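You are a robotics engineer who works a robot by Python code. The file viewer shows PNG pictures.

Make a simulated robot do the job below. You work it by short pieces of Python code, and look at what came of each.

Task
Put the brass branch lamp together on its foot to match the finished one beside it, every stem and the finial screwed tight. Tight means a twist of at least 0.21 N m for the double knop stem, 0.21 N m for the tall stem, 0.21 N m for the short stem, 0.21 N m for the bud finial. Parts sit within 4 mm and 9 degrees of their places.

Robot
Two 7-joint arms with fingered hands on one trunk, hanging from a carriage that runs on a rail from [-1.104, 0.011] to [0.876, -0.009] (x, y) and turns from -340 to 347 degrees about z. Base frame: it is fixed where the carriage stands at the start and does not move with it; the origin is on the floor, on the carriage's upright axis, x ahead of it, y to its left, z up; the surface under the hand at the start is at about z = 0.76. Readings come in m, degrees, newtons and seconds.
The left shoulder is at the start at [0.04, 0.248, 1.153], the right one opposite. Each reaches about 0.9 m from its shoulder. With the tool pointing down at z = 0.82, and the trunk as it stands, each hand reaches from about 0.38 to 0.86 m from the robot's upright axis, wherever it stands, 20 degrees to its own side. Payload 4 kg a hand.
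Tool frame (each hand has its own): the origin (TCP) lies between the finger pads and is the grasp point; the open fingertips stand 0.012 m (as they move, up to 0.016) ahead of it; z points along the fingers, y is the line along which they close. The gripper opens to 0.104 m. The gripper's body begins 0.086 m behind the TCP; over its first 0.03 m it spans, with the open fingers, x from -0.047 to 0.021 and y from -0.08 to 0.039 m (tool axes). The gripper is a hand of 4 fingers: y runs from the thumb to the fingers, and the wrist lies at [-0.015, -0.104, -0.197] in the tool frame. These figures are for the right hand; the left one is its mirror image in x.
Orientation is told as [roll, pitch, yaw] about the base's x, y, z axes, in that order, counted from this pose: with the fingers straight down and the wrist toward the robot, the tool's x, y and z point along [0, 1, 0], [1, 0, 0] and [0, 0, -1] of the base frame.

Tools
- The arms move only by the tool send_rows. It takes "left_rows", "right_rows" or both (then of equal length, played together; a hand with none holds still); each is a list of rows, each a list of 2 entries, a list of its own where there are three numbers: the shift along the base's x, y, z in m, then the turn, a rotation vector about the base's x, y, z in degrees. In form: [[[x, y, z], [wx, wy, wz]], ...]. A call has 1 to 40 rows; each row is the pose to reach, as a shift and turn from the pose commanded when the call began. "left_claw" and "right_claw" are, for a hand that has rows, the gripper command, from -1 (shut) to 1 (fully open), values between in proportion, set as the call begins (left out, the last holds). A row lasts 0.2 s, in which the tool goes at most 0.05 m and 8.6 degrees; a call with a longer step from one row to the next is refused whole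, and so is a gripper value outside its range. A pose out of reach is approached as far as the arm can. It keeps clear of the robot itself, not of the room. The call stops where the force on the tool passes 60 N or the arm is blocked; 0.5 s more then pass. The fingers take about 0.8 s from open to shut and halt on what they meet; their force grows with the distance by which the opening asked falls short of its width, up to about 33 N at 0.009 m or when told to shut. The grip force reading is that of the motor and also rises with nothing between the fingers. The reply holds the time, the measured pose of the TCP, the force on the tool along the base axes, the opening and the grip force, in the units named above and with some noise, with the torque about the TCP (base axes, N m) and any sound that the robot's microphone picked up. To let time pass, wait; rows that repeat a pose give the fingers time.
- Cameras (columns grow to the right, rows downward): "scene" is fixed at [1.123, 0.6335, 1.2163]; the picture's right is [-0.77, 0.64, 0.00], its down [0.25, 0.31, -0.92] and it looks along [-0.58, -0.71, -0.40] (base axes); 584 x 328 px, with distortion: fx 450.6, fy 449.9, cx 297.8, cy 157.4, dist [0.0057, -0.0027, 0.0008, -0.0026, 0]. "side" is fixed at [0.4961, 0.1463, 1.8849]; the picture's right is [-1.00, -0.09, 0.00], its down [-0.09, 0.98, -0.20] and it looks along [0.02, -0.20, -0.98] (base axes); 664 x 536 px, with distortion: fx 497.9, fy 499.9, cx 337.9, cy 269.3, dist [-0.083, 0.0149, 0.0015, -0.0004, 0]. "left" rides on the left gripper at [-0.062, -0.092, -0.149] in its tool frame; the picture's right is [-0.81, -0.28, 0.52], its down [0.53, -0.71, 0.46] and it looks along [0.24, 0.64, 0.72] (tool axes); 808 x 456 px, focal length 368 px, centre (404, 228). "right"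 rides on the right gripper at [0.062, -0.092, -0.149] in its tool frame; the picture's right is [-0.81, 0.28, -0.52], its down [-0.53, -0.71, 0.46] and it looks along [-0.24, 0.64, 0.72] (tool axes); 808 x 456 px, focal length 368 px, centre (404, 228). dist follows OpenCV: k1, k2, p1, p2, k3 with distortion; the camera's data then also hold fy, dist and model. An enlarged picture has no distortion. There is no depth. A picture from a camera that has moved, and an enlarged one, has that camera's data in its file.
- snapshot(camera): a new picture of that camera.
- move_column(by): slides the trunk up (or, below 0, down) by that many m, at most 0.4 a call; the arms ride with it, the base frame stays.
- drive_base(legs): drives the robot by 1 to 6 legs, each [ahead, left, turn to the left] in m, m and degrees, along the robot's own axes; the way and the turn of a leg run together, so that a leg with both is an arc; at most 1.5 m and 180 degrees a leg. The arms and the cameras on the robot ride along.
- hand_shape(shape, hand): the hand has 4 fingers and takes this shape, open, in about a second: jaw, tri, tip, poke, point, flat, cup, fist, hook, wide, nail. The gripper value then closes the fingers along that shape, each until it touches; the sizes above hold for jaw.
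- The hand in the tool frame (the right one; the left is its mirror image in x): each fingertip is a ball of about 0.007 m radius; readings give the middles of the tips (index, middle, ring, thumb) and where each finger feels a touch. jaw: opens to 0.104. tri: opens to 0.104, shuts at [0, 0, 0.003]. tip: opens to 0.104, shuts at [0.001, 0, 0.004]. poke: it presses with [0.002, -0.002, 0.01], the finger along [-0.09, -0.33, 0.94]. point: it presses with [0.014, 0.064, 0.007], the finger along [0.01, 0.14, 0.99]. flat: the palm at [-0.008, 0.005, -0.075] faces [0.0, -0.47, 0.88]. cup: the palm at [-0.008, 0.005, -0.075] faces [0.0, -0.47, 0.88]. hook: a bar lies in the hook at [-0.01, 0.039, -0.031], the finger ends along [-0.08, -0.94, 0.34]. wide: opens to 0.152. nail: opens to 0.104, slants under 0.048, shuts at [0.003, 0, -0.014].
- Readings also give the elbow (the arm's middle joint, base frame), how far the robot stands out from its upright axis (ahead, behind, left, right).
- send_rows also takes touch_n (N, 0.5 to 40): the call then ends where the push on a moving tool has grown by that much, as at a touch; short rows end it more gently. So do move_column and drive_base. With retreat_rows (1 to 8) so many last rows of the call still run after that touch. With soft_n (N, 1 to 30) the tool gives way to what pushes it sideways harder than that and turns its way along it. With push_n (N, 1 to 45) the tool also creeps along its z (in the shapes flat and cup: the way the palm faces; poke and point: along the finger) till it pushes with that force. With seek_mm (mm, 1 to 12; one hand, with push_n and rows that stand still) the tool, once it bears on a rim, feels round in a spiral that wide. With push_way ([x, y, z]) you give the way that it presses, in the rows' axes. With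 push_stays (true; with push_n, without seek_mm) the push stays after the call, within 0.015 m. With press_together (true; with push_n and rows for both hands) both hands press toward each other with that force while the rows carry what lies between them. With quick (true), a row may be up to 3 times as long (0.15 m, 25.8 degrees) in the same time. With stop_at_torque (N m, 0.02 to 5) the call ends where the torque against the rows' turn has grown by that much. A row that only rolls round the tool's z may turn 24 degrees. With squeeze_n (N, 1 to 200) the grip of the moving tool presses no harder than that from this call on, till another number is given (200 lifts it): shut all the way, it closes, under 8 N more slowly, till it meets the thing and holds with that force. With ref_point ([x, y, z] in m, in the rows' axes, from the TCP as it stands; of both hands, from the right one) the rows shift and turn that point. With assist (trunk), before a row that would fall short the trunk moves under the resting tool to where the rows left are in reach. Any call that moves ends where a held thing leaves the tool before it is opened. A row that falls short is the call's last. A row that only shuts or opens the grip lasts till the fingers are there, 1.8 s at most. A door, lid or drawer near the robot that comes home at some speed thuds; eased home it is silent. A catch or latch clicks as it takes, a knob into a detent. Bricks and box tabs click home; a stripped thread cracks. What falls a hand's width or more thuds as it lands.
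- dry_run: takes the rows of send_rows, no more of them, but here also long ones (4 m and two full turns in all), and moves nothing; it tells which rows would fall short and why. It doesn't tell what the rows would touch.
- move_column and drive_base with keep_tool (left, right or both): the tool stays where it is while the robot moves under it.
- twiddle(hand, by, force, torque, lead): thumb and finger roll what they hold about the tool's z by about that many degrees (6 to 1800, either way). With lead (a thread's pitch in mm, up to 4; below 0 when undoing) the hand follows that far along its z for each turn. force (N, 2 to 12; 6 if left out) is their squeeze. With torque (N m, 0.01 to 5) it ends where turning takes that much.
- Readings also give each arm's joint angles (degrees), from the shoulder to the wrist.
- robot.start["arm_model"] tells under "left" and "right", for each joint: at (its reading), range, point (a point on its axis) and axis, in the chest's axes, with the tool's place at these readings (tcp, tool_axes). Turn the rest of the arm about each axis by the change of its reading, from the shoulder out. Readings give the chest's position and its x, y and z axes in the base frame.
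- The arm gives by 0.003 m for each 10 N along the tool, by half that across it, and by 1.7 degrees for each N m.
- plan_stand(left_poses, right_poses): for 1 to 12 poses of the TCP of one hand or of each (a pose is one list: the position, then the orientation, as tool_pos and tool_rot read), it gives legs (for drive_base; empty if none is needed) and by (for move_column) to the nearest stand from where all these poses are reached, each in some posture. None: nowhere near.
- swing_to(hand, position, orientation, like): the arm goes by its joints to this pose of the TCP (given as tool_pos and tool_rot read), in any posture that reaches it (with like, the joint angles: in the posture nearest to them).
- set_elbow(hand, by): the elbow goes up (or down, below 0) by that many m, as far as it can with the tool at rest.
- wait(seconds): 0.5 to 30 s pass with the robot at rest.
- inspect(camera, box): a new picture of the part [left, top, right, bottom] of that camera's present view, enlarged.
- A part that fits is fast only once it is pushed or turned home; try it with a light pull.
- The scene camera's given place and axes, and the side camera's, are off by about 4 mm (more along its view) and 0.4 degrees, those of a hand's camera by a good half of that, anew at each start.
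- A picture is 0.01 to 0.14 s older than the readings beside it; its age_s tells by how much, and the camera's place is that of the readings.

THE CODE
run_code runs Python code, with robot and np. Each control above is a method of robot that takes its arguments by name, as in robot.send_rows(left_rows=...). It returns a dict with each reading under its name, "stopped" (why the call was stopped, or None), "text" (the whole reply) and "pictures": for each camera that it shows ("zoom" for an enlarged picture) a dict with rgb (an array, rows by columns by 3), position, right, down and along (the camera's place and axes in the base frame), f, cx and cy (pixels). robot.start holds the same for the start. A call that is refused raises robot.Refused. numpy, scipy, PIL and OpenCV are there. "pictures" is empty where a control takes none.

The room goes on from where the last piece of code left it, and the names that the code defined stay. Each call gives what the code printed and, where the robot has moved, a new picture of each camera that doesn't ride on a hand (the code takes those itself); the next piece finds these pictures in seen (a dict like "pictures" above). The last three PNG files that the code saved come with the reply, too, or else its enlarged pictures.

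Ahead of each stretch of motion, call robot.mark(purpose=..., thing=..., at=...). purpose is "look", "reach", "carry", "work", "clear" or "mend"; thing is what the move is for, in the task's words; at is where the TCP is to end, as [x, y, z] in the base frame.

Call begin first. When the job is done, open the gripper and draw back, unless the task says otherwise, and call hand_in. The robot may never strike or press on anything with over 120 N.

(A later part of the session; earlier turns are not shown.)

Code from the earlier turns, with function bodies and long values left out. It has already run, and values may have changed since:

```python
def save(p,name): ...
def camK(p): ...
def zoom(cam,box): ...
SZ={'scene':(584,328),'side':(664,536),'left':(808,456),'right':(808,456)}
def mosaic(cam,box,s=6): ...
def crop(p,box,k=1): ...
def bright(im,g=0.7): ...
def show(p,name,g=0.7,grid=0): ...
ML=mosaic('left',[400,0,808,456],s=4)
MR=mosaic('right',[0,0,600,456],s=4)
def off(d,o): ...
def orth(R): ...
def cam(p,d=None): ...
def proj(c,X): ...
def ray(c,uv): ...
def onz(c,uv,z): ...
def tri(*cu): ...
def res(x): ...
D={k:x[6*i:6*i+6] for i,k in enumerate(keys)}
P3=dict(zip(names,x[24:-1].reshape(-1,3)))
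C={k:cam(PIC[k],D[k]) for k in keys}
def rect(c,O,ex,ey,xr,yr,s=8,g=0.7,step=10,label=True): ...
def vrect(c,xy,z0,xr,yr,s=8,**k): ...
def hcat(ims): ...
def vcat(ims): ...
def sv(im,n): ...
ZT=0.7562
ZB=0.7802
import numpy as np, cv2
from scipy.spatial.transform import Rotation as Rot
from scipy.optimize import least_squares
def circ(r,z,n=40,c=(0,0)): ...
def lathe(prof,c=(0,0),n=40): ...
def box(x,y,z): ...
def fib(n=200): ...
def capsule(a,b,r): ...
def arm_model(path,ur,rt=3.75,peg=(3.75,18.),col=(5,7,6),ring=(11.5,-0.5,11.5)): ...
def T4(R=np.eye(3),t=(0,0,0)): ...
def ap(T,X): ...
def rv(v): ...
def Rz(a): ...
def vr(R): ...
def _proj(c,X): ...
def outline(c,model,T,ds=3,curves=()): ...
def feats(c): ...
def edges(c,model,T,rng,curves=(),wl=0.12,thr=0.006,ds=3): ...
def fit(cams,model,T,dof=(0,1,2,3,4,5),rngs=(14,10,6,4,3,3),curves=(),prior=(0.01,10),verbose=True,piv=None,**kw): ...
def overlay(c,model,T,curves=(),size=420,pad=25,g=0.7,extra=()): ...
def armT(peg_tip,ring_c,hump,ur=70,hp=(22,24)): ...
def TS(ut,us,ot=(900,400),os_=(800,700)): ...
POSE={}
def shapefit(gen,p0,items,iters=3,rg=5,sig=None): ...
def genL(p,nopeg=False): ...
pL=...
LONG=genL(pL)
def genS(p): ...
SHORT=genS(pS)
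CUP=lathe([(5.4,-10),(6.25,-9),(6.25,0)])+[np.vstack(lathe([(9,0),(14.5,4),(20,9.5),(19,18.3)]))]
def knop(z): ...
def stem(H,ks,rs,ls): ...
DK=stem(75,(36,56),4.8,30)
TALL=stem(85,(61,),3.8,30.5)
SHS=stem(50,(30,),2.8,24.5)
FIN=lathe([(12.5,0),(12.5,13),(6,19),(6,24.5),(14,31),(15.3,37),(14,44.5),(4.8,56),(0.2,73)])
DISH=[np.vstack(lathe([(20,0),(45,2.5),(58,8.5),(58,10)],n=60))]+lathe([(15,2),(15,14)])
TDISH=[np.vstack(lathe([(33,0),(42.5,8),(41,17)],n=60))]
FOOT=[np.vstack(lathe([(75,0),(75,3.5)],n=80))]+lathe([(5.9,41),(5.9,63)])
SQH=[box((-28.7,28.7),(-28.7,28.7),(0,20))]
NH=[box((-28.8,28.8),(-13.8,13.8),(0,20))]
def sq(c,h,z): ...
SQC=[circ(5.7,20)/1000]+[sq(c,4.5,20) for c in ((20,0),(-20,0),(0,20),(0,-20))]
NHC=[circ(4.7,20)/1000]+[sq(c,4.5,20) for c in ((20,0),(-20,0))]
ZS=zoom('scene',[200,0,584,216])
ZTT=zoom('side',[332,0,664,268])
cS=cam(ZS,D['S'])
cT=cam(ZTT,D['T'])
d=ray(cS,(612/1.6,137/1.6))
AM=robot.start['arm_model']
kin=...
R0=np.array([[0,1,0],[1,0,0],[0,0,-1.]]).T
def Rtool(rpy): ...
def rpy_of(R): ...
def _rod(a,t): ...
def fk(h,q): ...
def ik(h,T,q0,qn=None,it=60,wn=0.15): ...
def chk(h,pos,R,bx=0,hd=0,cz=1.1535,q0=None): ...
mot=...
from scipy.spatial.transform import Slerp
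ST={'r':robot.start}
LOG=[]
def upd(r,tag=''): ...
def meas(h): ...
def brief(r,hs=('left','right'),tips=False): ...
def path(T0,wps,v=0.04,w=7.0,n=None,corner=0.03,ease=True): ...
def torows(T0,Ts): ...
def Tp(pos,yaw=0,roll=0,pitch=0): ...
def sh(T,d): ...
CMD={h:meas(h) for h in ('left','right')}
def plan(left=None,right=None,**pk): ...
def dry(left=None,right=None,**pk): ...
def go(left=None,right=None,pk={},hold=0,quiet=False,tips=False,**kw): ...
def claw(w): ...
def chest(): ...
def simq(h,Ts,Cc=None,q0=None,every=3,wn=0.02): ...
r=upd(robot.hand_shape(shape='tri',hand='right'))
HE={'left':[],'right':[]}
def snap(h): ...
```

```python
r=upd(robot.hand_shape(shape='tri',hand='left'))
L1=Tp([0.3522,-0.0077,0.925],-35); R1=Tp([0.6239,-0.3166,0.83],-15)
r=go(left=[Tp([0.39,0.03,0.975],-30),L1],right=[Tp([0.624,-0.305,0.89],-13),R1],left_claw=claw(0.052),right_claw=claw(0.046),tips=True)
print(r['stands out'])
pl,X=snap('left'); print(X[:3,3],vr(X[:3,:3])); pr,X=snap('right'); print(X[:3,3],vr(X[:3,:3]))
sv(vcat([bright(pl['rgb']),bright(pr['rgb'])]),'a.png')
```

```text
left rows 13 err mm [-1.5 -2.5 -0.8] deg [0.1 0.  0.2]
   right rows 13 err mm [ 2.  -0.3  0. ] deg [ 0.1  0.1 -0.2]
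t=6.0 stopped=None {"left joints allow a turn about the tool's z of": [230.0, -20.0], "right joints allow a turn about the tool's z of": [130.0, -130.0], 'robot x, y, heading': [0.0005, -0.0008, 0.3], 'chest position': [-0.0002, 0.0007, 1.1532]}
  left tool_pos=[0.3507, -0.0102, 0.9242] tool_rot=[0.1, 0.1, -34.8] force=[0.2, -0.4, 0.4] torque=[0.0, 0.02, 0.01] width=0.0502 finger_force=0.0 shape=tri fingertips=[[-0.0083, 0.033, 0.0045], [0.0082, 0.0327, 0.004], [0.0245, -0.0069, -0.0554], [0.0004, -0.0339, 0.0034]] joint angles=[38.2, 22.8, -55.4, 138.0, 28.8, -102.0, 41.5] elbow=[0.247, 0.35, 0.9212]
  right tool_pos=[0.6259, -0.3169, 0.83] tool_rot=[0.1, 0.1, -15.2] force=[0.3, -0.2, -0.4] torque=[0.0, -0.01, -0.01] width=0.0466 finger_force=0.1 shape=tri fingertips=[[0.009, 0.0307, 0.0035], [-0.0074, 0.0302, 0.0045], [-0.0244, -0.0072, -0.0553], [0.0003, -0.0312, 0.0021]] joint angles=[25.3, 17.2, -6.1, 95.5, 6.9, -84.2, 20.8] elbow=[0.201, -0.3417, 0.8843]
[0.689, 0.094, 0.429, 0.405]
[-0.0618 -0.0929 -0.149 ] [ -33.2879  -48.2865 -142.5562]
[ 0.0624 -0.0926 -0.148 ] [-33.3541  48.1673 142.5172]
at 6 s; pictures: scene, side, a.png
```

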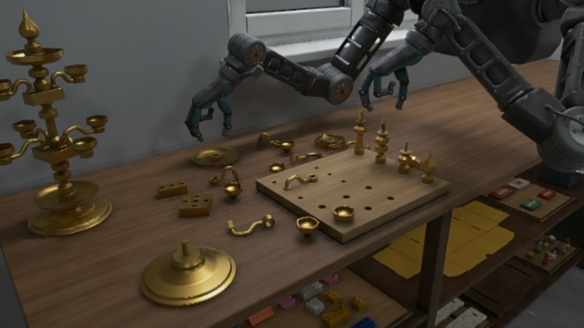

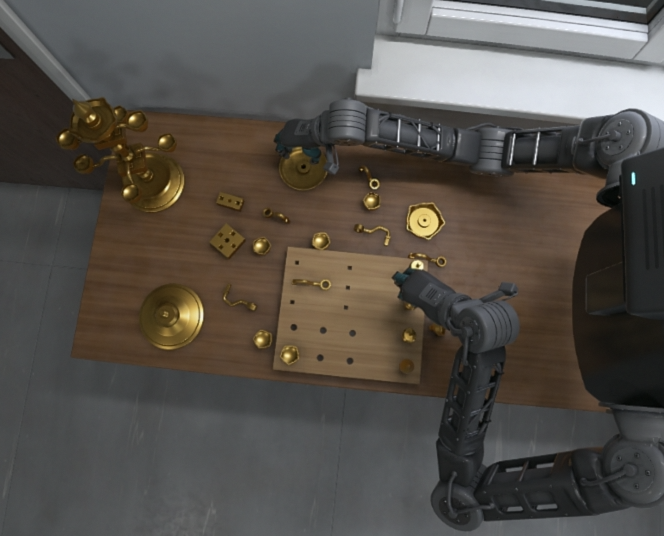

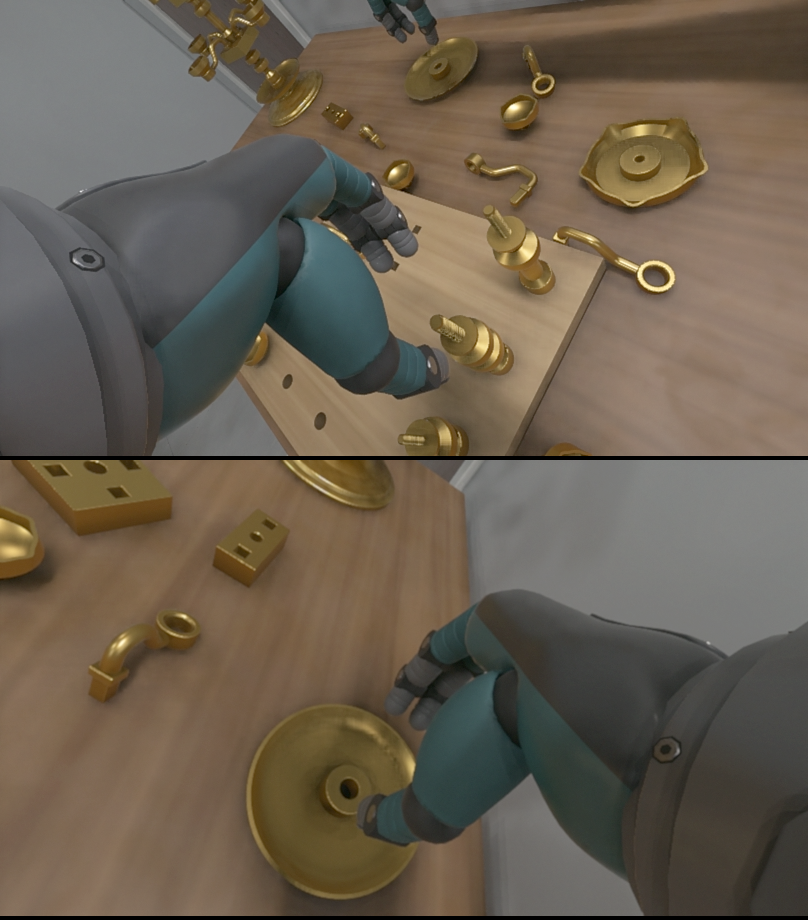

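```python
MODEL=dict(A1=genL(pL,True),A2=LONG,A3=LONG,A4=LONG,A5=SHORT,A6=SHORT,c1=CUP,c2=CUP,c3=CUP,c4=CUP,c5=CUP[2:],c6=CUP,dk=DK,tall=TALL,short=SHS,fin=FIN,dish=DISH,tdish=TDISH,foot=FOOT,sq=SQH,nh=NH)
CURV=dict(sq=SQC,nh=NHC,dish=[circ(15,14)/1000,circ(6.8,14)/1000],tdish=[circ(14.6,14)/1000,circ(3.7,14)/1000])
BOARDC=[sq((P3[n][0]*1000,P3[n][1]*1000),4.6,ZB*1000) for n in ('S1','S2','S4','S5','S6')]+[circ(7.3,ZB*1000,c=P3[n][:2]*1000)/1000 for n in ('R1','R2','R3','R5','R6')]
def handmask(c):
    im=cv2.GaussianBlur(c['rgb'].astype(np.float32),(0,0),2); s=im.sum(2)+10
    g=((im[...,0]-im[...,2])/s<0.035)&(s<560)
    g=cv2.morphologyEx(g.astype(np.uint8),cv2.MORPH_OPEN,np.ones((9,9),np.uint8))
    return 1-cv2.dilate(g,np.ones((11,11),np.uint8))
def visible(c,T,m):
    X=ap(T,np.mean(np.vstack(m),0)); Y=(X-c['pos'])@c['R'].T; uv=proj(c,X); h,w=c['rgb'].shape[:2]
    return Y[2]>0.05 and 0<uv[0]<w and 0<uv[1]<h
def fitcam(c,names,rngs=(20,12,8,5,4,3),board=True,pos_sd=3.,rot_sd=0.4):
    c=dict(c); feats(c); c['mask']=handmask(c)
    names=[n for n in names if visible(c,POSE[n],MODEL[n])]; d=np.zeros(6); c0=dict(c)
    def mk(d):
        k=dict(c0); k['pos']=c0['pos']+d[:3]/1000; k['R']=c0['R']@rv(d[3:]).T; return k
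    for rg in rngs:
        k=mk(d); E=[]
        for n in names:
            X,uv,N,w=edges(k,MODEL[n],POSE[n],rg,CURV.get(n,())); E.append((ap(POSE[n],X),uv,N,w))
        if board:
            cv_=[V for V in BOARDC if visible(k,np.eye(4),[V])]
            if cv_: E.append(edges(k,[],np.eye(4),rg,cv_))
        X,uv,N,w=[np.concatenate([e[i] for e in E]) for i in range(4)]
        s=least_squares(lambda d:np.r_[np.sum((proj(mk(d),X)-uv)*N,1)*w*0.3,d[:3]/pos_sd,d[3:]/rot_sd],d,loss='cauchy',f_scale=max(0.4,rg/12)); d=s.x
    r=s.fun[:-6]/0.3
    print('  fitcam',names,'d',np.round(d,2),'n',int((w>0.5).sum()),'med %.2f'%np.median(np.abs(r[w>0.5])),'sd',np.round(np.sqrt(np.diag(np.linalg.inv(s.jac.T@s.jac))),2))
    return mk(d)
def camT(c): return T4(c['R'].T,c['pos'])
ML1=mosaic('left',[240,20,740,456],s=3); MR1=mosaic('right',[0,0,440,456],s=3)
cl=fitcam(cam(ML1),['A2','A3','A6','c3','dk','tall','short','dish','tdish','nh']); cr=fitcam(cam(MR1),['A5','c1','dish','sq','nh'],board=False)
CAL=[('left',robot.start,cam(ML),C['L'],Tp(robot.start['left_tool_pos'],0,0.1)),('right',robot.start,cam(MR),C['R'],Tp(robot.start['right_tool_pos'])),('left',dict(ST['r']),cam(ML1),cl,CMD['left']),('right',dict(ST['r']),cam(MR1),cr,CMD['right'])]
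def calrep():
  for h in ('left','right'):
    for hh,r,cg,ct,cmd in CAL:
        if hh!=h: continue
        M=T4(Rtool(r[h+'_tool_rot']),r[h+'_tool_pos']); Cc=T4(np.array(r['chest axes']).T,r['chest position']); F=Cc@fk(h,r[h+'_joint angles'])[0]
        X=np.linalg.inv(M)@camT(ct); X2=np.linalg.inv(cmd)@camT(ct); X3=np.linalg.inv(camT(cg))@camT(ct); X4=np.linalg.inv(F)@camT(ct)
        print(h,'read',np.round(X[:3,3]*1000,1),np.round(vr(X[:3,:3]),1),'cmd',np.round(X2[:3,3]*1000,1),'fk',np.round(X4[:3,3]*1000,1),'given',np.round(X3[:3,3]*1000,1),np.round(vr(X3[:3,:3]),2))
calrep()
sv(hcat([overlay(cl,DK,POSE['dk']),overlay(cl,LONG,POSE['A2']),overlay(cr,DISH,POSE['dish'],CURV['dish']),overlay(cr,SHORT,POSE['A5'])]),'a.png')
```

```text
fitcam ['A2', 'A3', 'A6', 'c3', 'dk', 'tall', 'short', 'dish', 'tdish', 'nh'] d [-0.06 -0.75 -2.29  0.11 -0.2   0.03] n 2706 med 0.92 sd [0.14 0.15 0.16 0.03 0.03 0.02]
  fitcam ['A5', 'dish', 'sq', 'nh'] d [ 0.43 -1.83  0.58  0.02  0.51  0.06] n 1898 med 0.83 sd [0.26 0.33 0.21 0.08 0.07 0.02]
left read [ -62.2  -90.8 -148.3] [ -33.5  -48.3 -142.4] cmd [ -62.2  -90.8 -148.3] fk [ -61.8  -90.3 -147.6] given [-0.5 -0.7  1.3] [ 0.05 -0.14  0.13]
left read [ -62.5  -92.5 -146.8] [ -33.6  -48.3 -142.5] cmd [ -66.   -91.8 -146. ] fk [ -63.3  -91.8 -146.9] given [1.6 0.4 1.7] [ 0.01 -0.21  0.08]
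right read [  61.   -91.4 -148.4] [-33.6  48.  142.4] cmd [  61.   -91.4 -148.4] fk [  60.1  -92.4 -148.9] given [ 0.3  0.7 -1.4] [-0.17  0.08 -0.09]
right read [  60.8  -91.7 -148.6] [-33.3  47.5 142.5] cmd [  61.1  -89.2 -148.9] fk [  60.1  -91.  -148.2] given [ 1.9 -0.   0.6] [-0.4  -0.21 -0.24]
at 6 s; pictures: a.png
```

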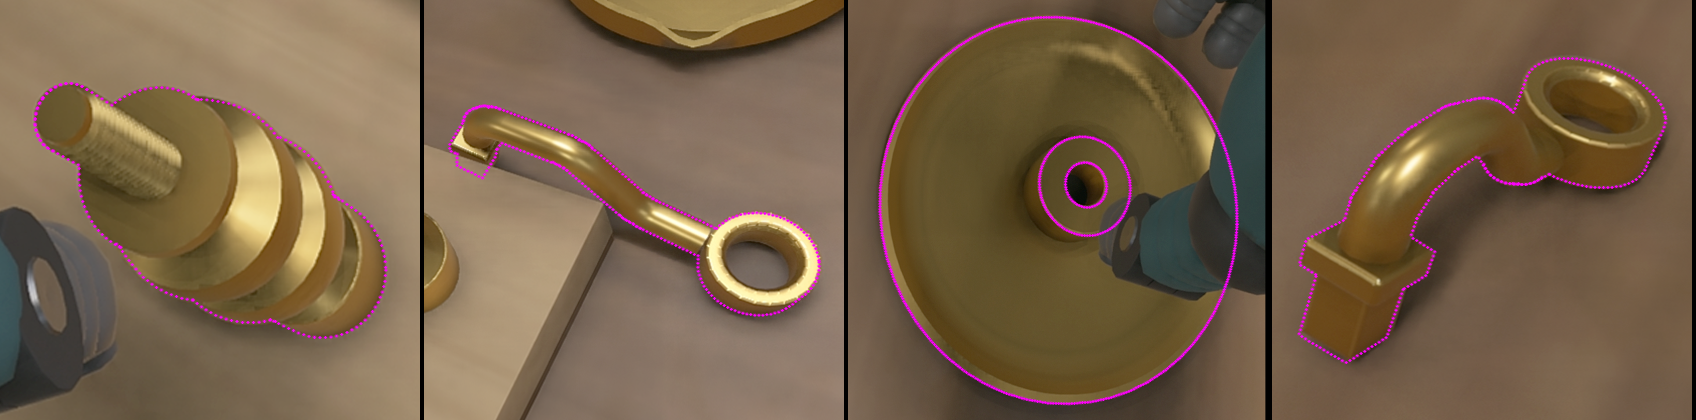

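```python
def sync():
    for h in ('left','right'): CMD[h]=meas(h)
_go=go
def go(*a,**k):
    sync(); r=_go(*a,**k); sync(); return r
def ydir(yaw): return np.array([np.cos(np.radians(yaw)),np.sin(np.radians(yaw)),0])
Lg=Tp(np.array([0.3522,-0.0077,0.8402])+0.0008*ydir(-35),-35); Rg=Tp(np.array([0.6239,-0.3166,0.777])+0.0008*ydir(-15),-15)
r=go(left=[sh(Lg,[0,0,0.05]),Lg],right=[sh(Rg,[0,0,0.025]),Rg],right_claw=claw(0.041),pk=dict(v=0.02))
r=go(right=[sh(Rg,[0,0,-0.010])],pk=dict(n=8,ease=False),touch_n=2,tips=True)
def look(cam_,X,half=0.04,s=6):
    """enlarged picture(s) round the world point X"""
    if cam_ in ('scene','side'): p=robot.start['pictures'][cam_]; d=D['S' if cam_=='scene' else 'T']
    else: p=robot.snapshot(camera=cam_)['pictures'][cam_]; d=None
    c=cam(p,d); uv=proj(c,X); z=(np.asarray(X)-c['pos'])@c['R'][2]; rr=half*c['f']/z; W,H=SZ[cam_]
    b=[max(0,uv[0]-rr),max(0,uv[1]-rr),min(W,uv[0]+rr),min(H,uv[1]+rr)]
    return cam(mosaic(cam_,[int(v) for v in b],s=s),d)
a=look('scene',Lg[:3,3],0.06); b=look('scene',Rg[:3,3],0.06); c1=look('left',Lg[:3,3],0.05,s=3); c2=look('right',Rg[:3,3],0.05,s=3)
sv(vcat([hcat([bright(a['rgb']),bright(b['rgb'])]),hcat([bright(c1['rgb']),bright(c2['rgb'])])]),'a.png')
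```

```text
left rows 7 err mm [ 0.5 -0.8 -0.1] deg [-0.2  0.4 -0.3]
   right rows 7 err mm [-0.3  0.2 -0.1] deg [-0.1 -0.2  0.4]
t=7.8 stopped=None {"left joints allow a turn about the tool's z of": [230.0, -40.0], "right joints allow a turn about the tool's z of": [120.0, -120.0], 'robot x, y, heading': [0.0005, -0.0008, 0.3], 'chest position': [-0.0003, 0.0005, 1.1532]}
  left tool_pos=[0.3534, -0.009, 0.8401] tool_rot=[-0.4, 0.2, -35.3] force=[-0.5, 0.4, -0.1] torque=[-0.01, -0.02, -0.01] width=0.0502 finger_force=0.2 shape=tri joint angles=[30.0, 29.1, -60.7, 134.1, 20.8, -88.1, 39.6] elbow=[0.2, 0.3809, 0.9012]
  right tool_pos=[0.6244, -0.3166, 0.7769] tool_rot=[-0.1, -0.2, -14.6] force=[0.6, -0.7, -0.2] torque=[-0.04, 0.0, 0.02] width=0.0412 finger_force=0.1 shape=tri joint angles=[21.4, 16.7, -6.8, 91.9, 5.6, -76.4, 21.2] elbow=[0.1796, -0.3401, 0.8726]
   right rows 8 err mm [-0.9  1.4  8.5] deg [-0.1 -0.2  0.4]
t=8.9 stopped=stopped in row 3 (right hand): the force on the tool changed by as much as was asked; the commanded pose now lies on the row's line, as far along as the tool got {"right joints allow a turn about the tool's z of": [120.0, -120.0], 'robot x, y, heading': [0.0005, -0.0008, 0.3], 'chest position': [-0.0003, 0.0005, 1.1532], 'stopped in row 3 (right hand)': "the force on the tool changed by as much as was asked; the commanded pose now lies on the row's line, as far along as the tool got"}
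  right tool_pos=[0.6238, -0.3154, 0.7755] tool_rot=[-0.1, -0.2, -14.6] force=[-0.5, 0.0, 0.2] torque=[-0.01, 0.01, 0.01] width=0.0412 finger_force=0.1 shape=tri fingertips=[[0.009, 0.0286, 0.0037], [-0.0081, 0.0271, 0.0034], [-0.0244, -0.0072, -0.0553], [-0.0002, -0.0283, 0.0033]] touch=[None, None, None, [0.0038, -0.0321, 0.0119]] joint angles=[21.3, 16.7, -6.7, 91.8, 5.6, -76.2, 21.2] elbow=[0.1809, -0.3377, 0.8723]
at 9 s; pictures: scene, side, a.png
```

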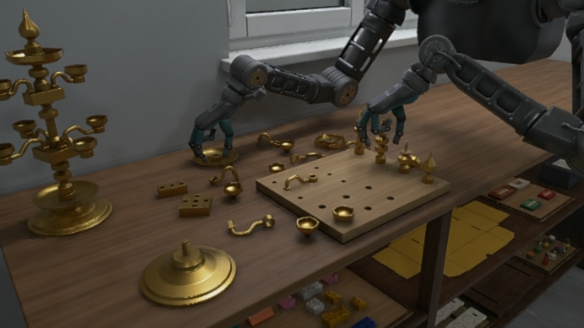

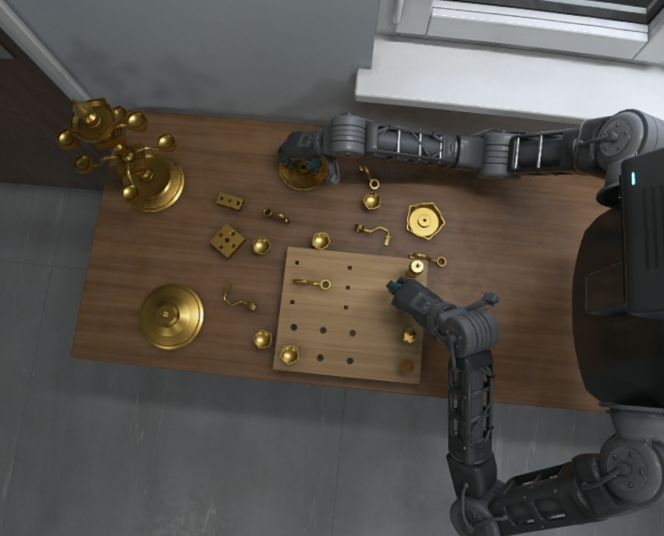

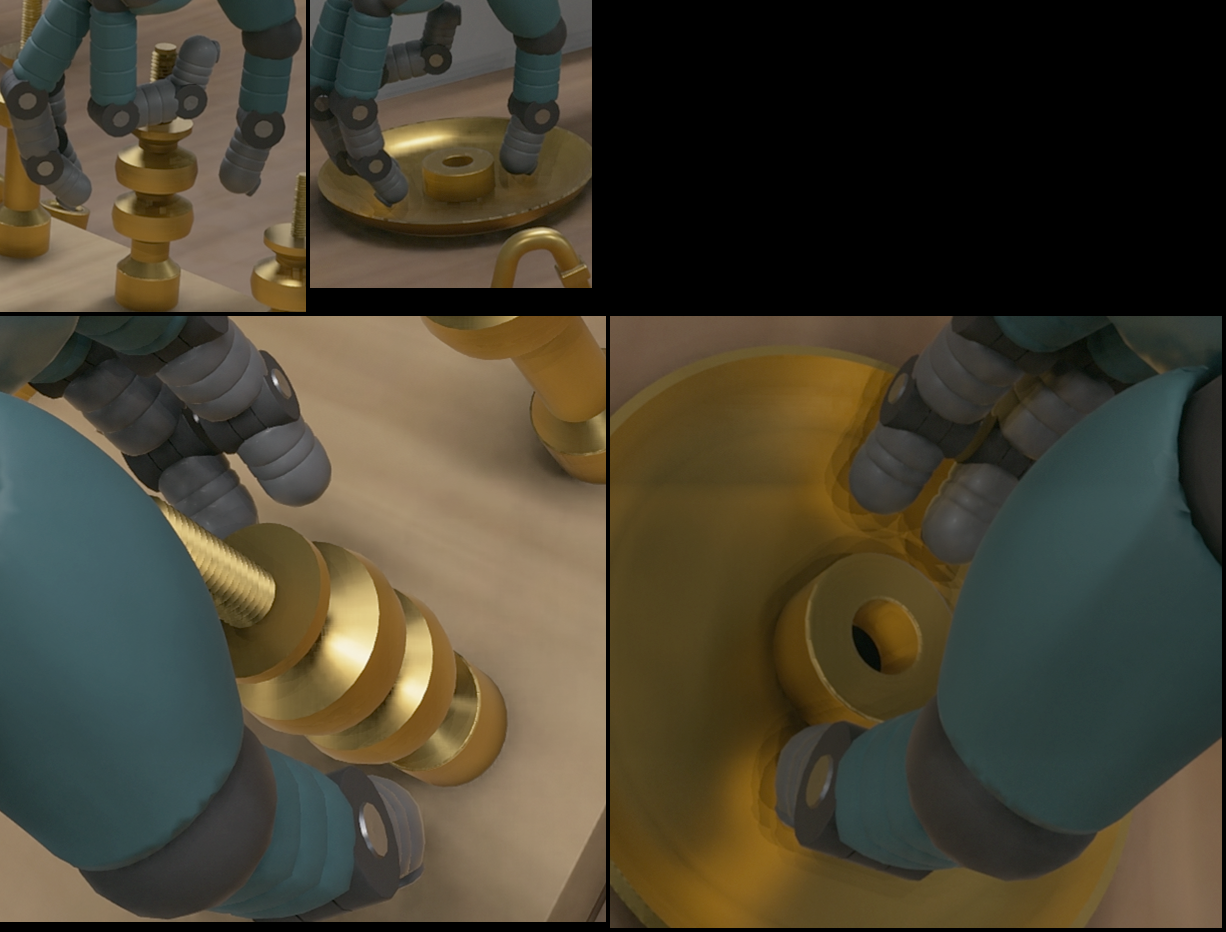

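```python
def tipsW(h): return ap(meas(h),np.array(ST['r'][h+'_fingertips']))
def drawtips(c,h,X,half=0.05,size=600,r=0.007,more=()):
    z=(np.asarray(X)-c['pos'])@c['R'][2]; m=proj(c,X); k=size/(2*half*c['f']/z)
    M=np.array([[k,0,size/2-k*m[0]],[0,k,size/2-k*m[1]]]); im=bright(cv2.warpAffine(c['rgb'],M,(size,size),flags=cv2.INTER_CUBIC))
    for P in (tipsW(h) if h else []):
        uv=proj(c,P)*k+M[:,2]; rr=r*c['f']/((P-c['pos'])@c['R'][2])*k
        cv2.circle(im,(int(uv[0]),int(uv[1])),int(rr),(0,255,255),1,cv2.LINE_AA)
    for m_,T_,cv_ in more:
        for p in outline(c,m_,T_,ds=5/k,curves=cv_)[1]*k+M[:,2]: cv2.circle(im,(int(round(p[0]*8)),int(round(p[1]*8))),7,(255,0,255),-1,cv2.LINE_AA,3)
    return im
c2f=fitcam(c2,['dish'],board=False); c1f=fitcam(c1,['dk','tall'],board=False)
sv(vcat([hcat([drawtips(b,'right',[0.624,-0.3166,0.775],0.06,more=[(DISH,POSE['dish'],CURV['dish'])]),drawtips(a,'left',Lg[:3,3])]),hcat([drawtips(c2f,'right',Rg[:3,3]),drawtips(c1f,'left',Lg[:3,3])])]),'a.png')
print(tipsW('right'),tipsW('left'))
```

```text
fitcam ['dish'] d [ 1.41 -2.56  0.81  0.23  0.59  0.01] n 362 med 0.61 sd [0.89 0.96 0.75 0.3  0.23 0.39]
  fitcam ['dk'] d [ 4.23 -1.66 -1.81  0.1   0.83 -0.03] n 250 med 0.46 sd [1.25 0.87 0.65 0.13 0.32 0.42]
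[[ 0.6538 -0.3139  0.7719]
 [ 0.648  -0.3301  0.7722]
 [ 0.6105 -0.3371  0.8308]
 [ 0.5964 -0.3085  0.7721]] [[ 0.3755 -0.0348  0.8357]
 [ 0.3848 -0.0211  0.8361]
 [ 0.3622  0.0153  0.8954]
 [ 0.3259  0.011   0.8369]]
at 9 s; pictures: a.png
```

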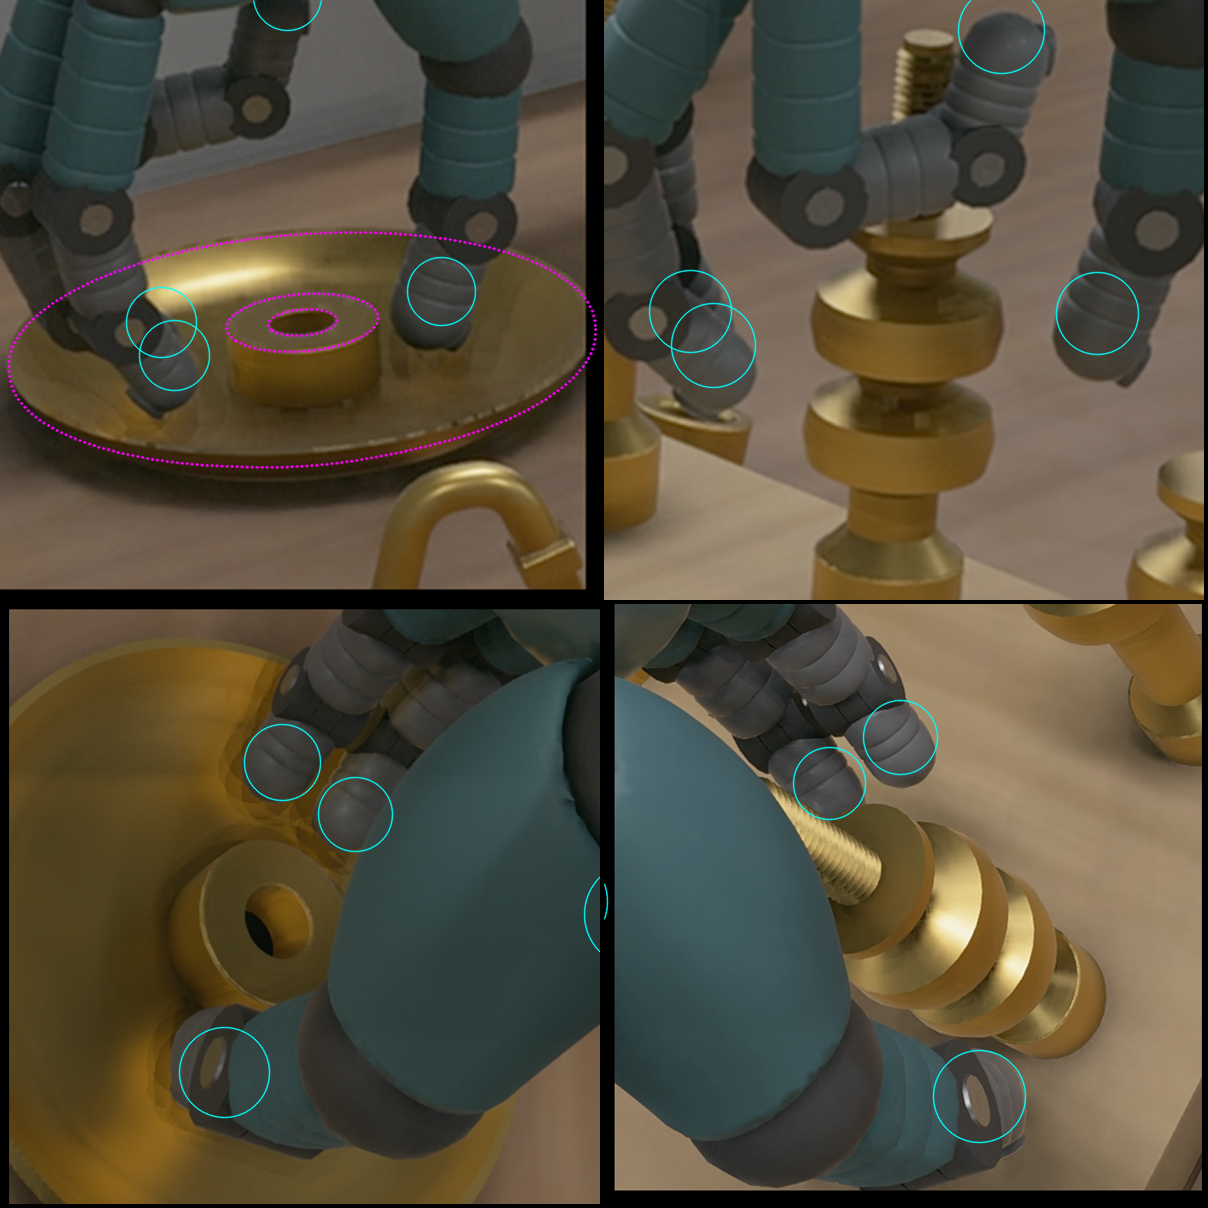

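```python
robot.mark(purpose='reach',thing='double knop stem and drip dish',at=[0.353,-0.008,0.843])
r=go(left=[Tp([0.3530,-0.0084,0.8428],-35)],right=[sh(meas('right'),[0,0,0.0003])],pk=dict(n=1),hold=3,left_claw=-1,right_claw=-1,squeeze_n=20,tips=True)
```

```text
left rows 4 err mm [0.7 2.  1.1] deg [0.1 0.1 0.2]
   right rows 4 err mm [ 0.2 -0.2  0. ] deg [0. 0. 0.]
t=10.1 stopped=None {"left joints allow a turn about the tool's z of": [230.0, -40.0], "right joints allow a turn about the tool's z of": [120.0, -120.0], 'robot x, y, heading': [0.0005, -0.0008, 0.3], 'chest position': [-0.0003, 0.0005, 1.1532]}
  left tool_pos=[0.3537, -0.0064, 0.8439] tool_rot=[0.0, 0.1, -34.8] force=[-0.4, -1.0, 0.2] mean force=[-0.31, 0.26, 0.08] torque=[0.01, -0.01, -0.04] width=0.026 finger_force=0.1 shape=tri fingertips=[[-0.0082, 0.0196, 0.0044], [0.0088, 0.0179, 0.0048], [0.0245, -0.0069, -0.0554], [-0.0004, -0.0225, 0.0036]] touch=[[-0.007, 0.0142, 0.0036], [0.0053, 0.0122, 0.004], None, [-0.0007, -0.0163, 0.0027]] joint angles=[30.1, 28.9, -60.8, 134.4, 20.2, -88.9, 40.0] elbow=[0.2017, 0.3829, 0.9018]
  right tool_pos=[0.624, -0.3156, 0.7758] tool_rot=[-0.1, -0.2, -14.6] force=[0.7, 0.1, 0.3] mean force=[-0.34, 0.18, 0.82] torque=[-0.02, -0.03, 0.03] width=0.0255 finger_force=0.2 shape=tri fingertips=[[0.0094, 0.0151, 0.0042], [-0.0086, 0.015, 0.0043], [-0.0244, -0.0072, -0.0553], [-0.0004, -0.0265, 0.003]] touch=[None, [-0.0058, 0.0099, 0.0035], None, [0.0026, -0.0227, 0.007]] joint angles=[21.3, 16.7, -6.7, 91.8, 5.6, -76.2, 21.2] elbow=[0.1809, -0.3377, 0.8723]
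at 10 s; pictures: scene, side
```

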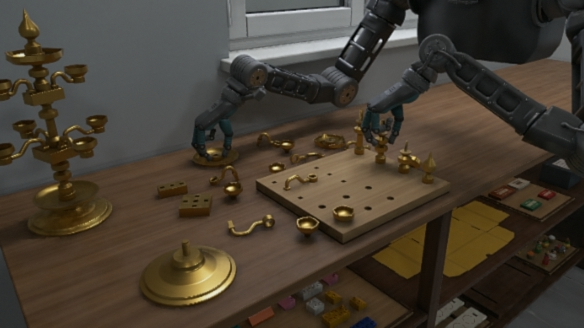

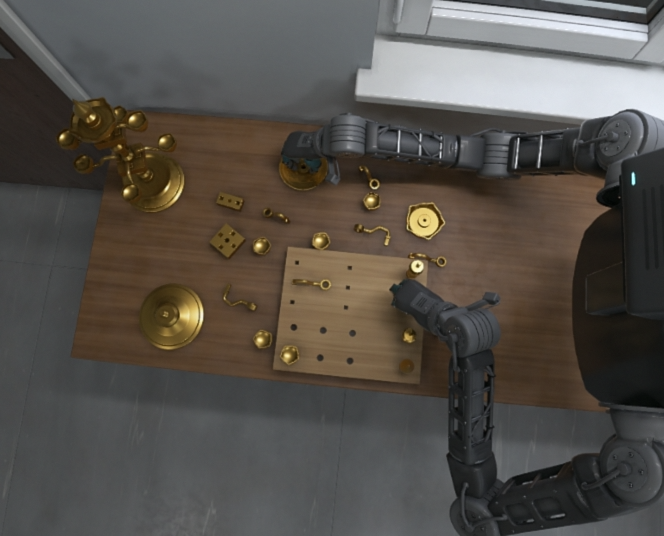

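```python
r=upd(robot.wait(seconds=0.5)); brief(r,tips=True)
a=look('scene',Lg[:3,3],0.06); b=look('scene',Rg[:3,3],0.06); c1=look('left',Lg[:3,3],0.05,s=3); c2=look('right',Rg[:3,3],0.05,s=3)
sv(vcat([hcat([drawtips(b,'right',[0.624,-0.3166,0.775],0.06,more=[(DISH,POSE['dish'],CURV['dish'])]),drawtips(a,'left',Lg[:3,3],more=[(DK,POSE['dk'],())])]),hcat([drawtips(c2,'right',Rg[:3,3]),drawtips(c1,'left',Lg[:3,3])])]),'a.png')
```

```text
t=10.6 stopped=None {'robot x, y, heading': [0.0005, -0.0008, 0.3], 'chest position': [-0.0005, 0.0006, 1.1532]}
  left tool_pos=[0.3536, -0.0062, 0.8434] tool_rot=[0.0, 0.1, -34.8] force=[0.0, 1.1, 0.1] mean force=[-0.15, -0.14, 0.47] torque=[0.02, -0.01, 0.0] width=0.0243 finger_force=14.1 shape=tri fingertips=[[-0.0084, 0.0194, 0.0039], [0.0087, 0.0157, 0.0027], [0.0252, -0.0058, -0.0578], [0.0003, -0.0205, 0.0031]] touch=[[-0.0085, 0.0145, 0.0038], [0.0054, 0.0131, 0.0025], None, [-0.0013, -0.0155, 0.0027]] joint angles=[30.1, 28.9, -60.9, 134.3, 20.1, -88.8, 40.0] elbow=[0.2017, 0.3829, 0.9018]
  right tool_pos=[0.6237, -0.3153, 0.7755] tool_rot=[-0.1, -0.2, -14.6] force=[0.6, 0.2, 0.5] mean force=[0.19, -0.11, 0.84] torque=[0.02, -0.02, 0.03] width=0.0229 finger_force=13.7 shape=tri fingertips=[[0.0088, 0.0128, 0.0042], [-0.0093, 0.0141, 0.0039], [-0.0247, -0.007, -0.0575], [-0.0001, -0.0247, 0.0032]] touch=[[0.0069, 0.0089, 0.004], [-0.007, 0.0093, 0.0039], None, [0.0005, -0.0191, 0.0034]] joint angles=[21.3, 16.7, -6.7, 91.8, 5.6, -76.2, 21.2] elbow=[0.1809, -0.3377, 0.8723]
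at 11 s; pictures: scene, side, a.png
```

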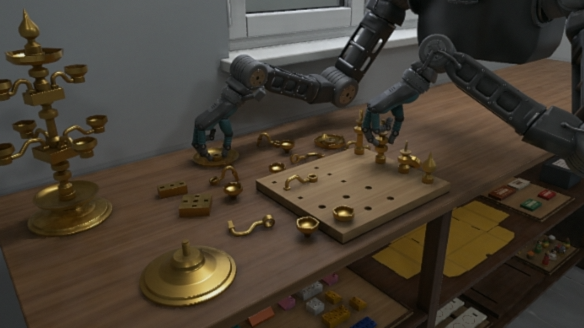

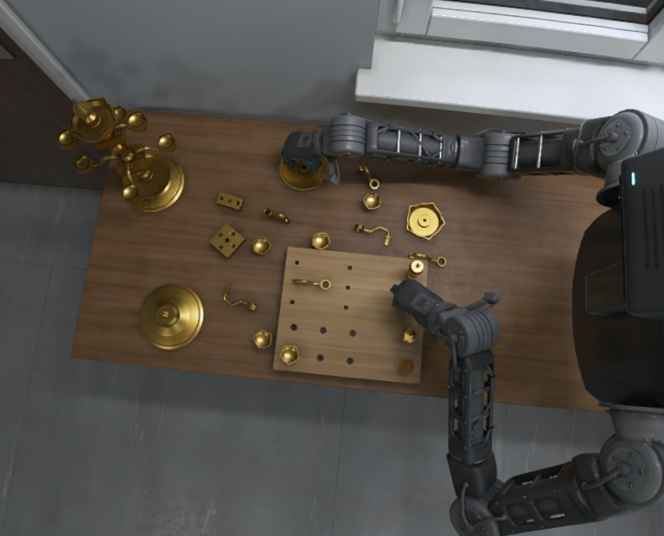

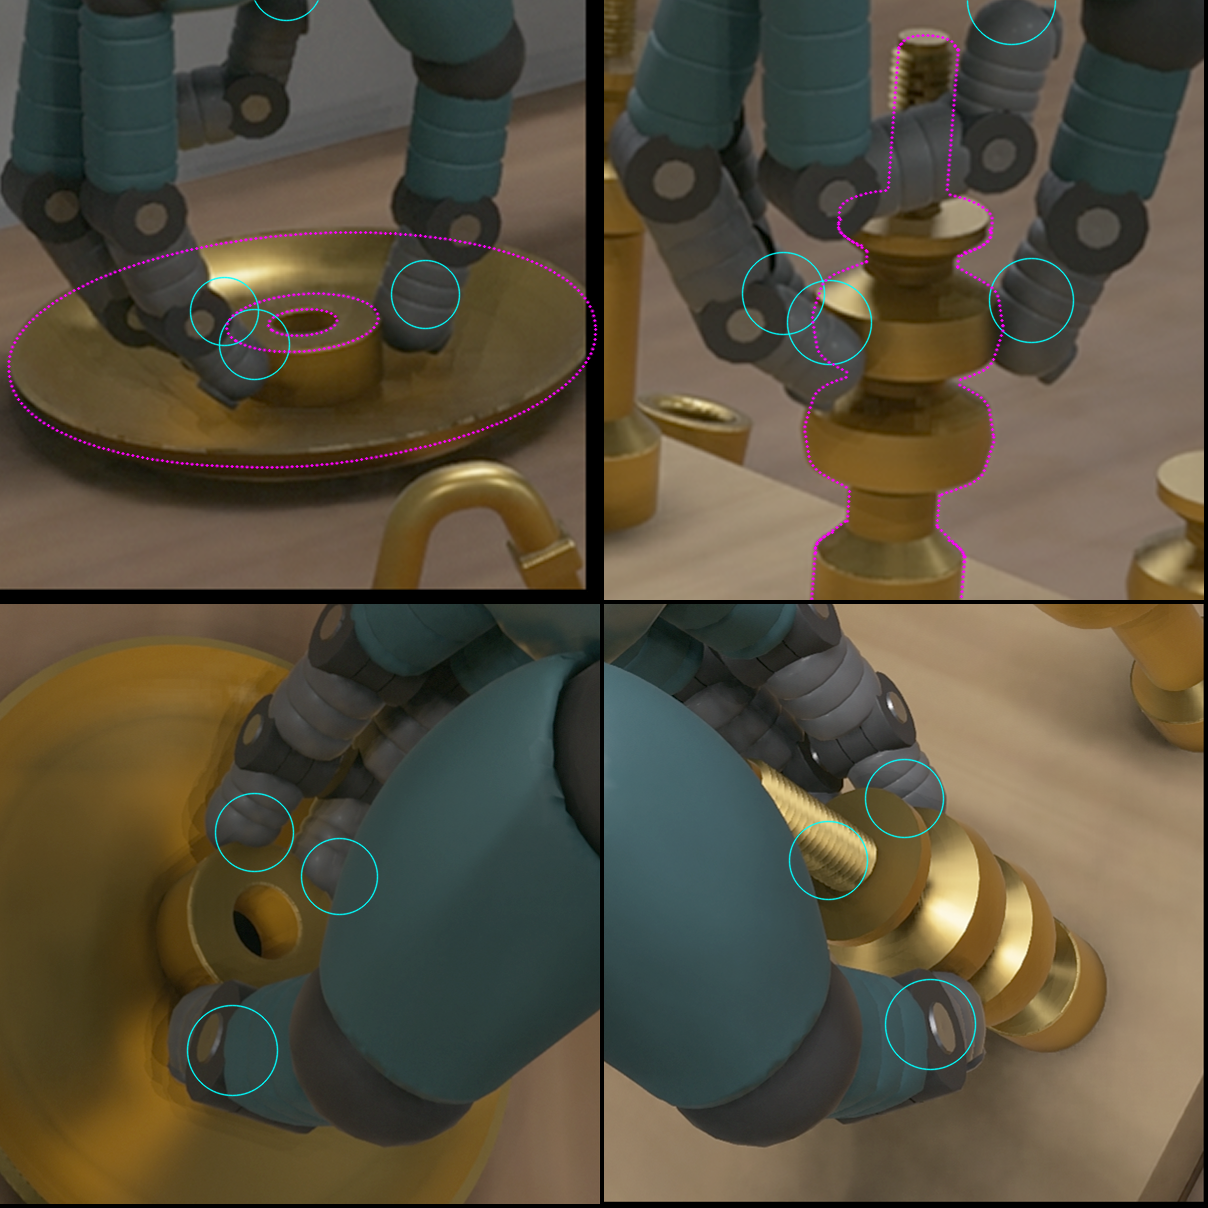

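```python
def patch(c,uv,half=60,k=3):
    M=np.array([[k,0,k*(half-uv[0])],[0,k,k*(half-uv[1])]],float); im=bright(cv2.warpAffine(c['rgb'],M,(2*half*k,2*half*k),flags=cv2.INTER_CUBIC),0.55)
    return im,M
def ballfit(c,P,dirW,r=0.007,rng=10):
    """fit the picture of a fingertip ball (half circle facing dirW), returns pixel centre and radius"""
    uv=proj(c,P); R=r*c['f']/((P-c['pos'])@c['R'][2]); return uv,R
s0=robot.start
T0={h:T4(Rtool(s0[h+'_tool_rot']),s0[h+'_tool_pos']) for h in ('left','right')}
NOM={'right':np.array([[0.006,0.059,0.003],[-0.011,0.059,0.004],[-0.028,0.06,0],[0,-0.06,0.002]])}; NOM['left']=NOM['right']*[-1,1,1]
def ballview(c,P,half=70,k=2.5):
    uv=proj(c,P); R=0.007*c['f']/((P-c['pos'])@c['R'][2]); k=45/R; half=150/k
    M=np.array([[k,0,k*(half-uv[0])],[0,k,k*(half-uv[1])]],float); im=bright(cv2.warpAffine(c['rgb'],M,(300,300),flags=cv2.INTER_CUBIC),0.5)
    cv2.circle(im,(150,150),45,(0,255,255),1,cv2.LINE_AA); return im
def trial(offR,offL):
    WR=ap(T0['right'],NOM['right'])+np.array(offR)/1000; WL=ap(T0['left'],NOM['left'])+np.array(offL)/1000
    rows=[hcat([ballview(C['S'],WR[3]),ballview(C['T'],WR[3]),ballview(C['R'],WR[3]),ballview(C['S'],WR[0]),ballview(C['T'],WR[0]),ballview(C['R'],WR[0])]),
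      hcat([ballview(C['R'],WR[1]),ballview(C['S'],WL[3]),ballview(C['L'],WL[3]),ballview(C['S'],WL[0]),ballview(C['S'],WL[1]),ballview(C['S'],WL[2])])]
    return vcat(rows)
sv(vcat([trial((0,0,0),(0,0,0)),trial((2,-1,-4),(0.5,0.5,-4))]),'a.png')
```

```text
at 11 s; pictures: a.png
```

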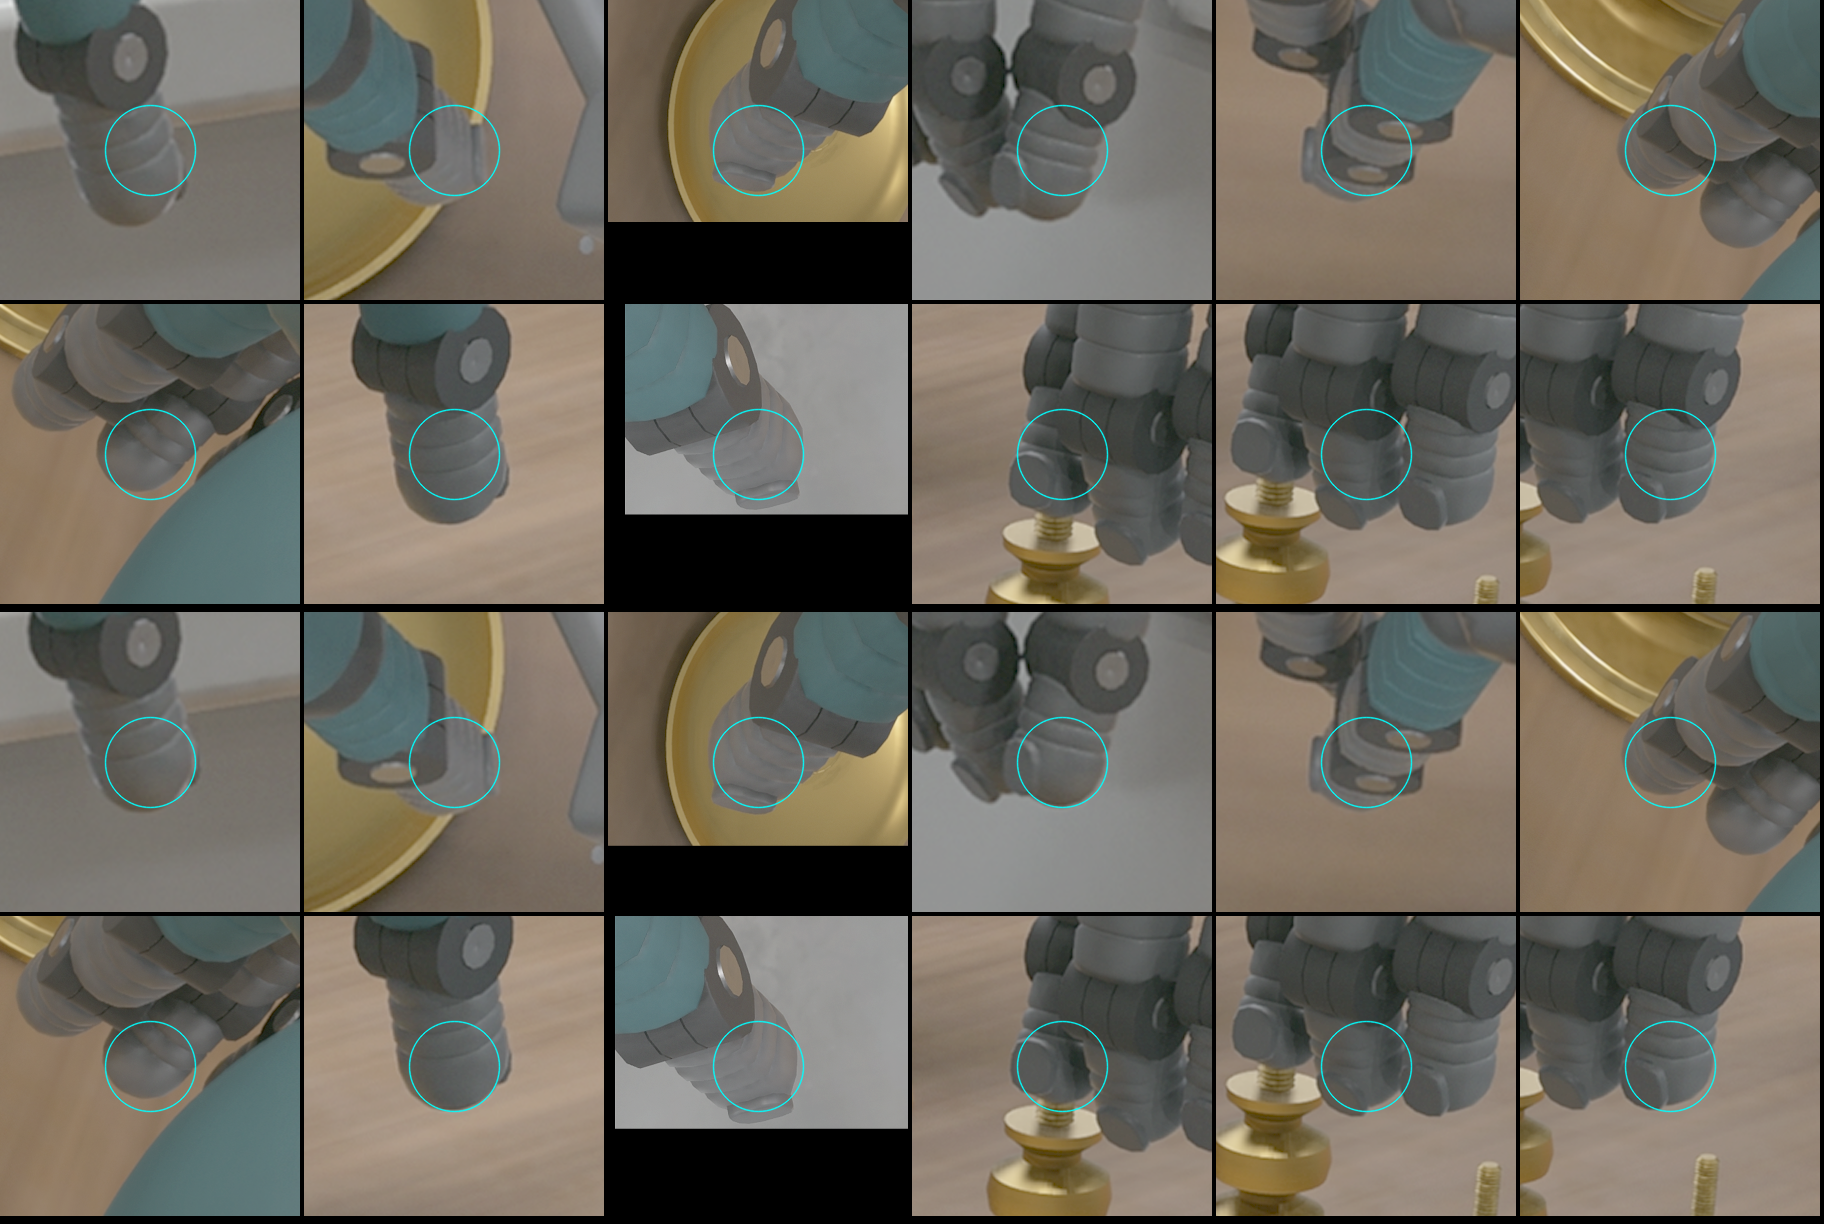

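```python
OFF={'left':np.array([0.0010,0.0005,-0.0038]),'right':np.array([0.0032,-0.0010,-0.0039])}
def meas(h):
    r=ST['r']; return T4(Rtool(r[h+'_tool_rot']),np.array(r[h+'_tool_pos'])+OFF[h])
MOUNT={}
for h in ('left','right'):
    Xs=[np.linalg.inv(T4(Rtool(r[h+'_tool_rot']),np.array(r[h+'_tool_pos'])+OFF[h]))@camT(ct) for hh,r,cg,ct,cmd in CAL if hh==h]
    MOUNT[h]=T4(Rot.from_matrix([X[:3,:3] for X in Xs]).mean().as_matrix(),np.mean([X[:3,3] for X in Xs],0)); print(h,MOUNT[h][:3,3],vr(MOUNT[h][:3,:3]))
_look=look
def look(cam_,X,half=0.04,s=6):
    c=_look(cam_,X,half,s)
    if cam_ in MOUNT:
        T=meas(cam_)@MOUNT[cam_]; c['pos']=T[:3,3]; c['R']=T[:3,:3].T
    feats(c); c['mask']=handmask(c)
    return c
G={'left':np.linalg.inv(meas('left'))@POSE['dk'],'right':np.linalg.inv(meas('right'))@POSE['dish']}
print(G['left'][:3,3],G['right'][:3,3])
robot.mark(purpose='carry',thing='drip dish and double knop stem',at=[0.888,0.065,0.815])
r=go(left=[sh(meas('left'),[0,0,0.07])],right=[sh(meas('right'),[0,0,0.07])],pk=dict(v=0.02),hold=2,tips=True)
Tl=meas('left')@G['left']; Tr=meas('right')@G['right']
a=look('scene',Tl[:3,3]+[0,0,0.04],0.07); b=look('scene',Tr[:3,3],0.07); c1=look('left',Tl[:3,3]+[0,0,0.04],0.05,s=4); c2=look('right',Tr[:3,3],0.07,s=3)
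Tl2=fit([a,c1],DK,Tl,dof=(0,1,2,3,4)); Tr2=fit([b,c2],DISH,Tr,dof=(0,1,2,3,4),curves=CURV['dish'])
print(Tl2[:3,3]-Tl[:3,3],Tl2[:3,2],Tr2[:3,3]-Tr[:3,3],Tr2[:3,2])
sv(hcat([overlay(a,DK,Tl2),overlay(c1,DK,Tl2),overlay(b,DISH,Tr2,CURV['dish']),overlay(c2,DISH,Tr2,CURV['dish'])]),'a.png')
```

```text
left [-0.0631 -0.0924 -0.1513] [ -33.5422  -48.2976 -142.4331]
right [ 0.0614 -0.0948 -0.1524] [-33.461   47.7403 142.4632]
[-0.003  -0.0007  0.0594] [-0.0011 -0.0029  0.0154]
   left rows 9 err mm [-1.6 -0.4  1. ] deg [-0. -0.  0.]
   right rows 9 err mm [ 0.2 -1.3  0.3] deg [0. 0. 0.]
t=12.7 stopped=None {"left joints allow a turn about the tool's z of": [230.0, -30.0], "right joints allow a turn about the tool's z of": [130.0, -130.0], 'robot x, y, heading': [0.0005, -0.0008, 0.3], 'chest position': [-0.0007, 0.0006, 1.1532]}
  left tool_pos=[0.352, -0.0066, 0.9144] tool_rot=[0.0, 0.1, -34.8] force=[-0.1, -0.6, -2.9] mean force=[-0.03, -0.12, -2.79] torque=[0.03, -0.02, -0.01] width=0.021 finger_force=19.4 shape=tri fingertips=[[-0.0098, 0.0188, 0.004], [0.0088, 0.0154, 0.003], [0.0259, -0.0044, -0.0659], [0.0001, -0.0189, 0.0016]] touch=[[-0.0088, 0.0149, 0.0041], [0.0056, 0.0119, 0.0028], None, [-0.001, -0.0146, 0.0022]] joint angles=[36.4, 23.8, -55.2, 137.9, 27.8, -100.5, 40.4] elbow=[0.2363, 0.3559, 0.9141]
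  right tool_pos=[0.6239, -0.3166, 0.8458] tool_rot=[-0.1, -0.2, -14.6] force=[0.1, -0.5, -2.5] mean force=[0.21, -0.02, -2.32] torque=[0.0, 0.0, 0.01] width=0.0176 finger_force=20.3 shape=tri fingertips=[[0.0076, 0.0122, 0.0047], [-0.0091, 0.0125, 0.0046], [-0.0248, -0.0037, -0.0658], [-0.0001, -0.0227, 0.003]] touch=[[0.0059, 0.0081, 0.0043], [-0.0074, 0.0091, 0.0035], None, [-0.0024, -0.0181, 0.0028]] joint angles=[26.1, 17.4, -6.0, 96.9, 7.1, -86.0, 20.2] elbow=[0.2048, -0.3422, 0.889]
  fit ['186/285 med 1.01', '189/550 med 0.50'] sd [0.14 0.05 0.12 0.06 0.19]
  fit ['100/293 med 1.54', '580/918 med 0.65'] sd [0.05 0.08 0.12 0.19 0.14]
[ 0.001  -0.0006  0.0018] [ 0.0076 -0.007   0.9999] [-0.0014  0.0009 -0.0005] [ 0.0376 -0.036   0.9986]
at 13 s; pictures: scene, side, a.png
```

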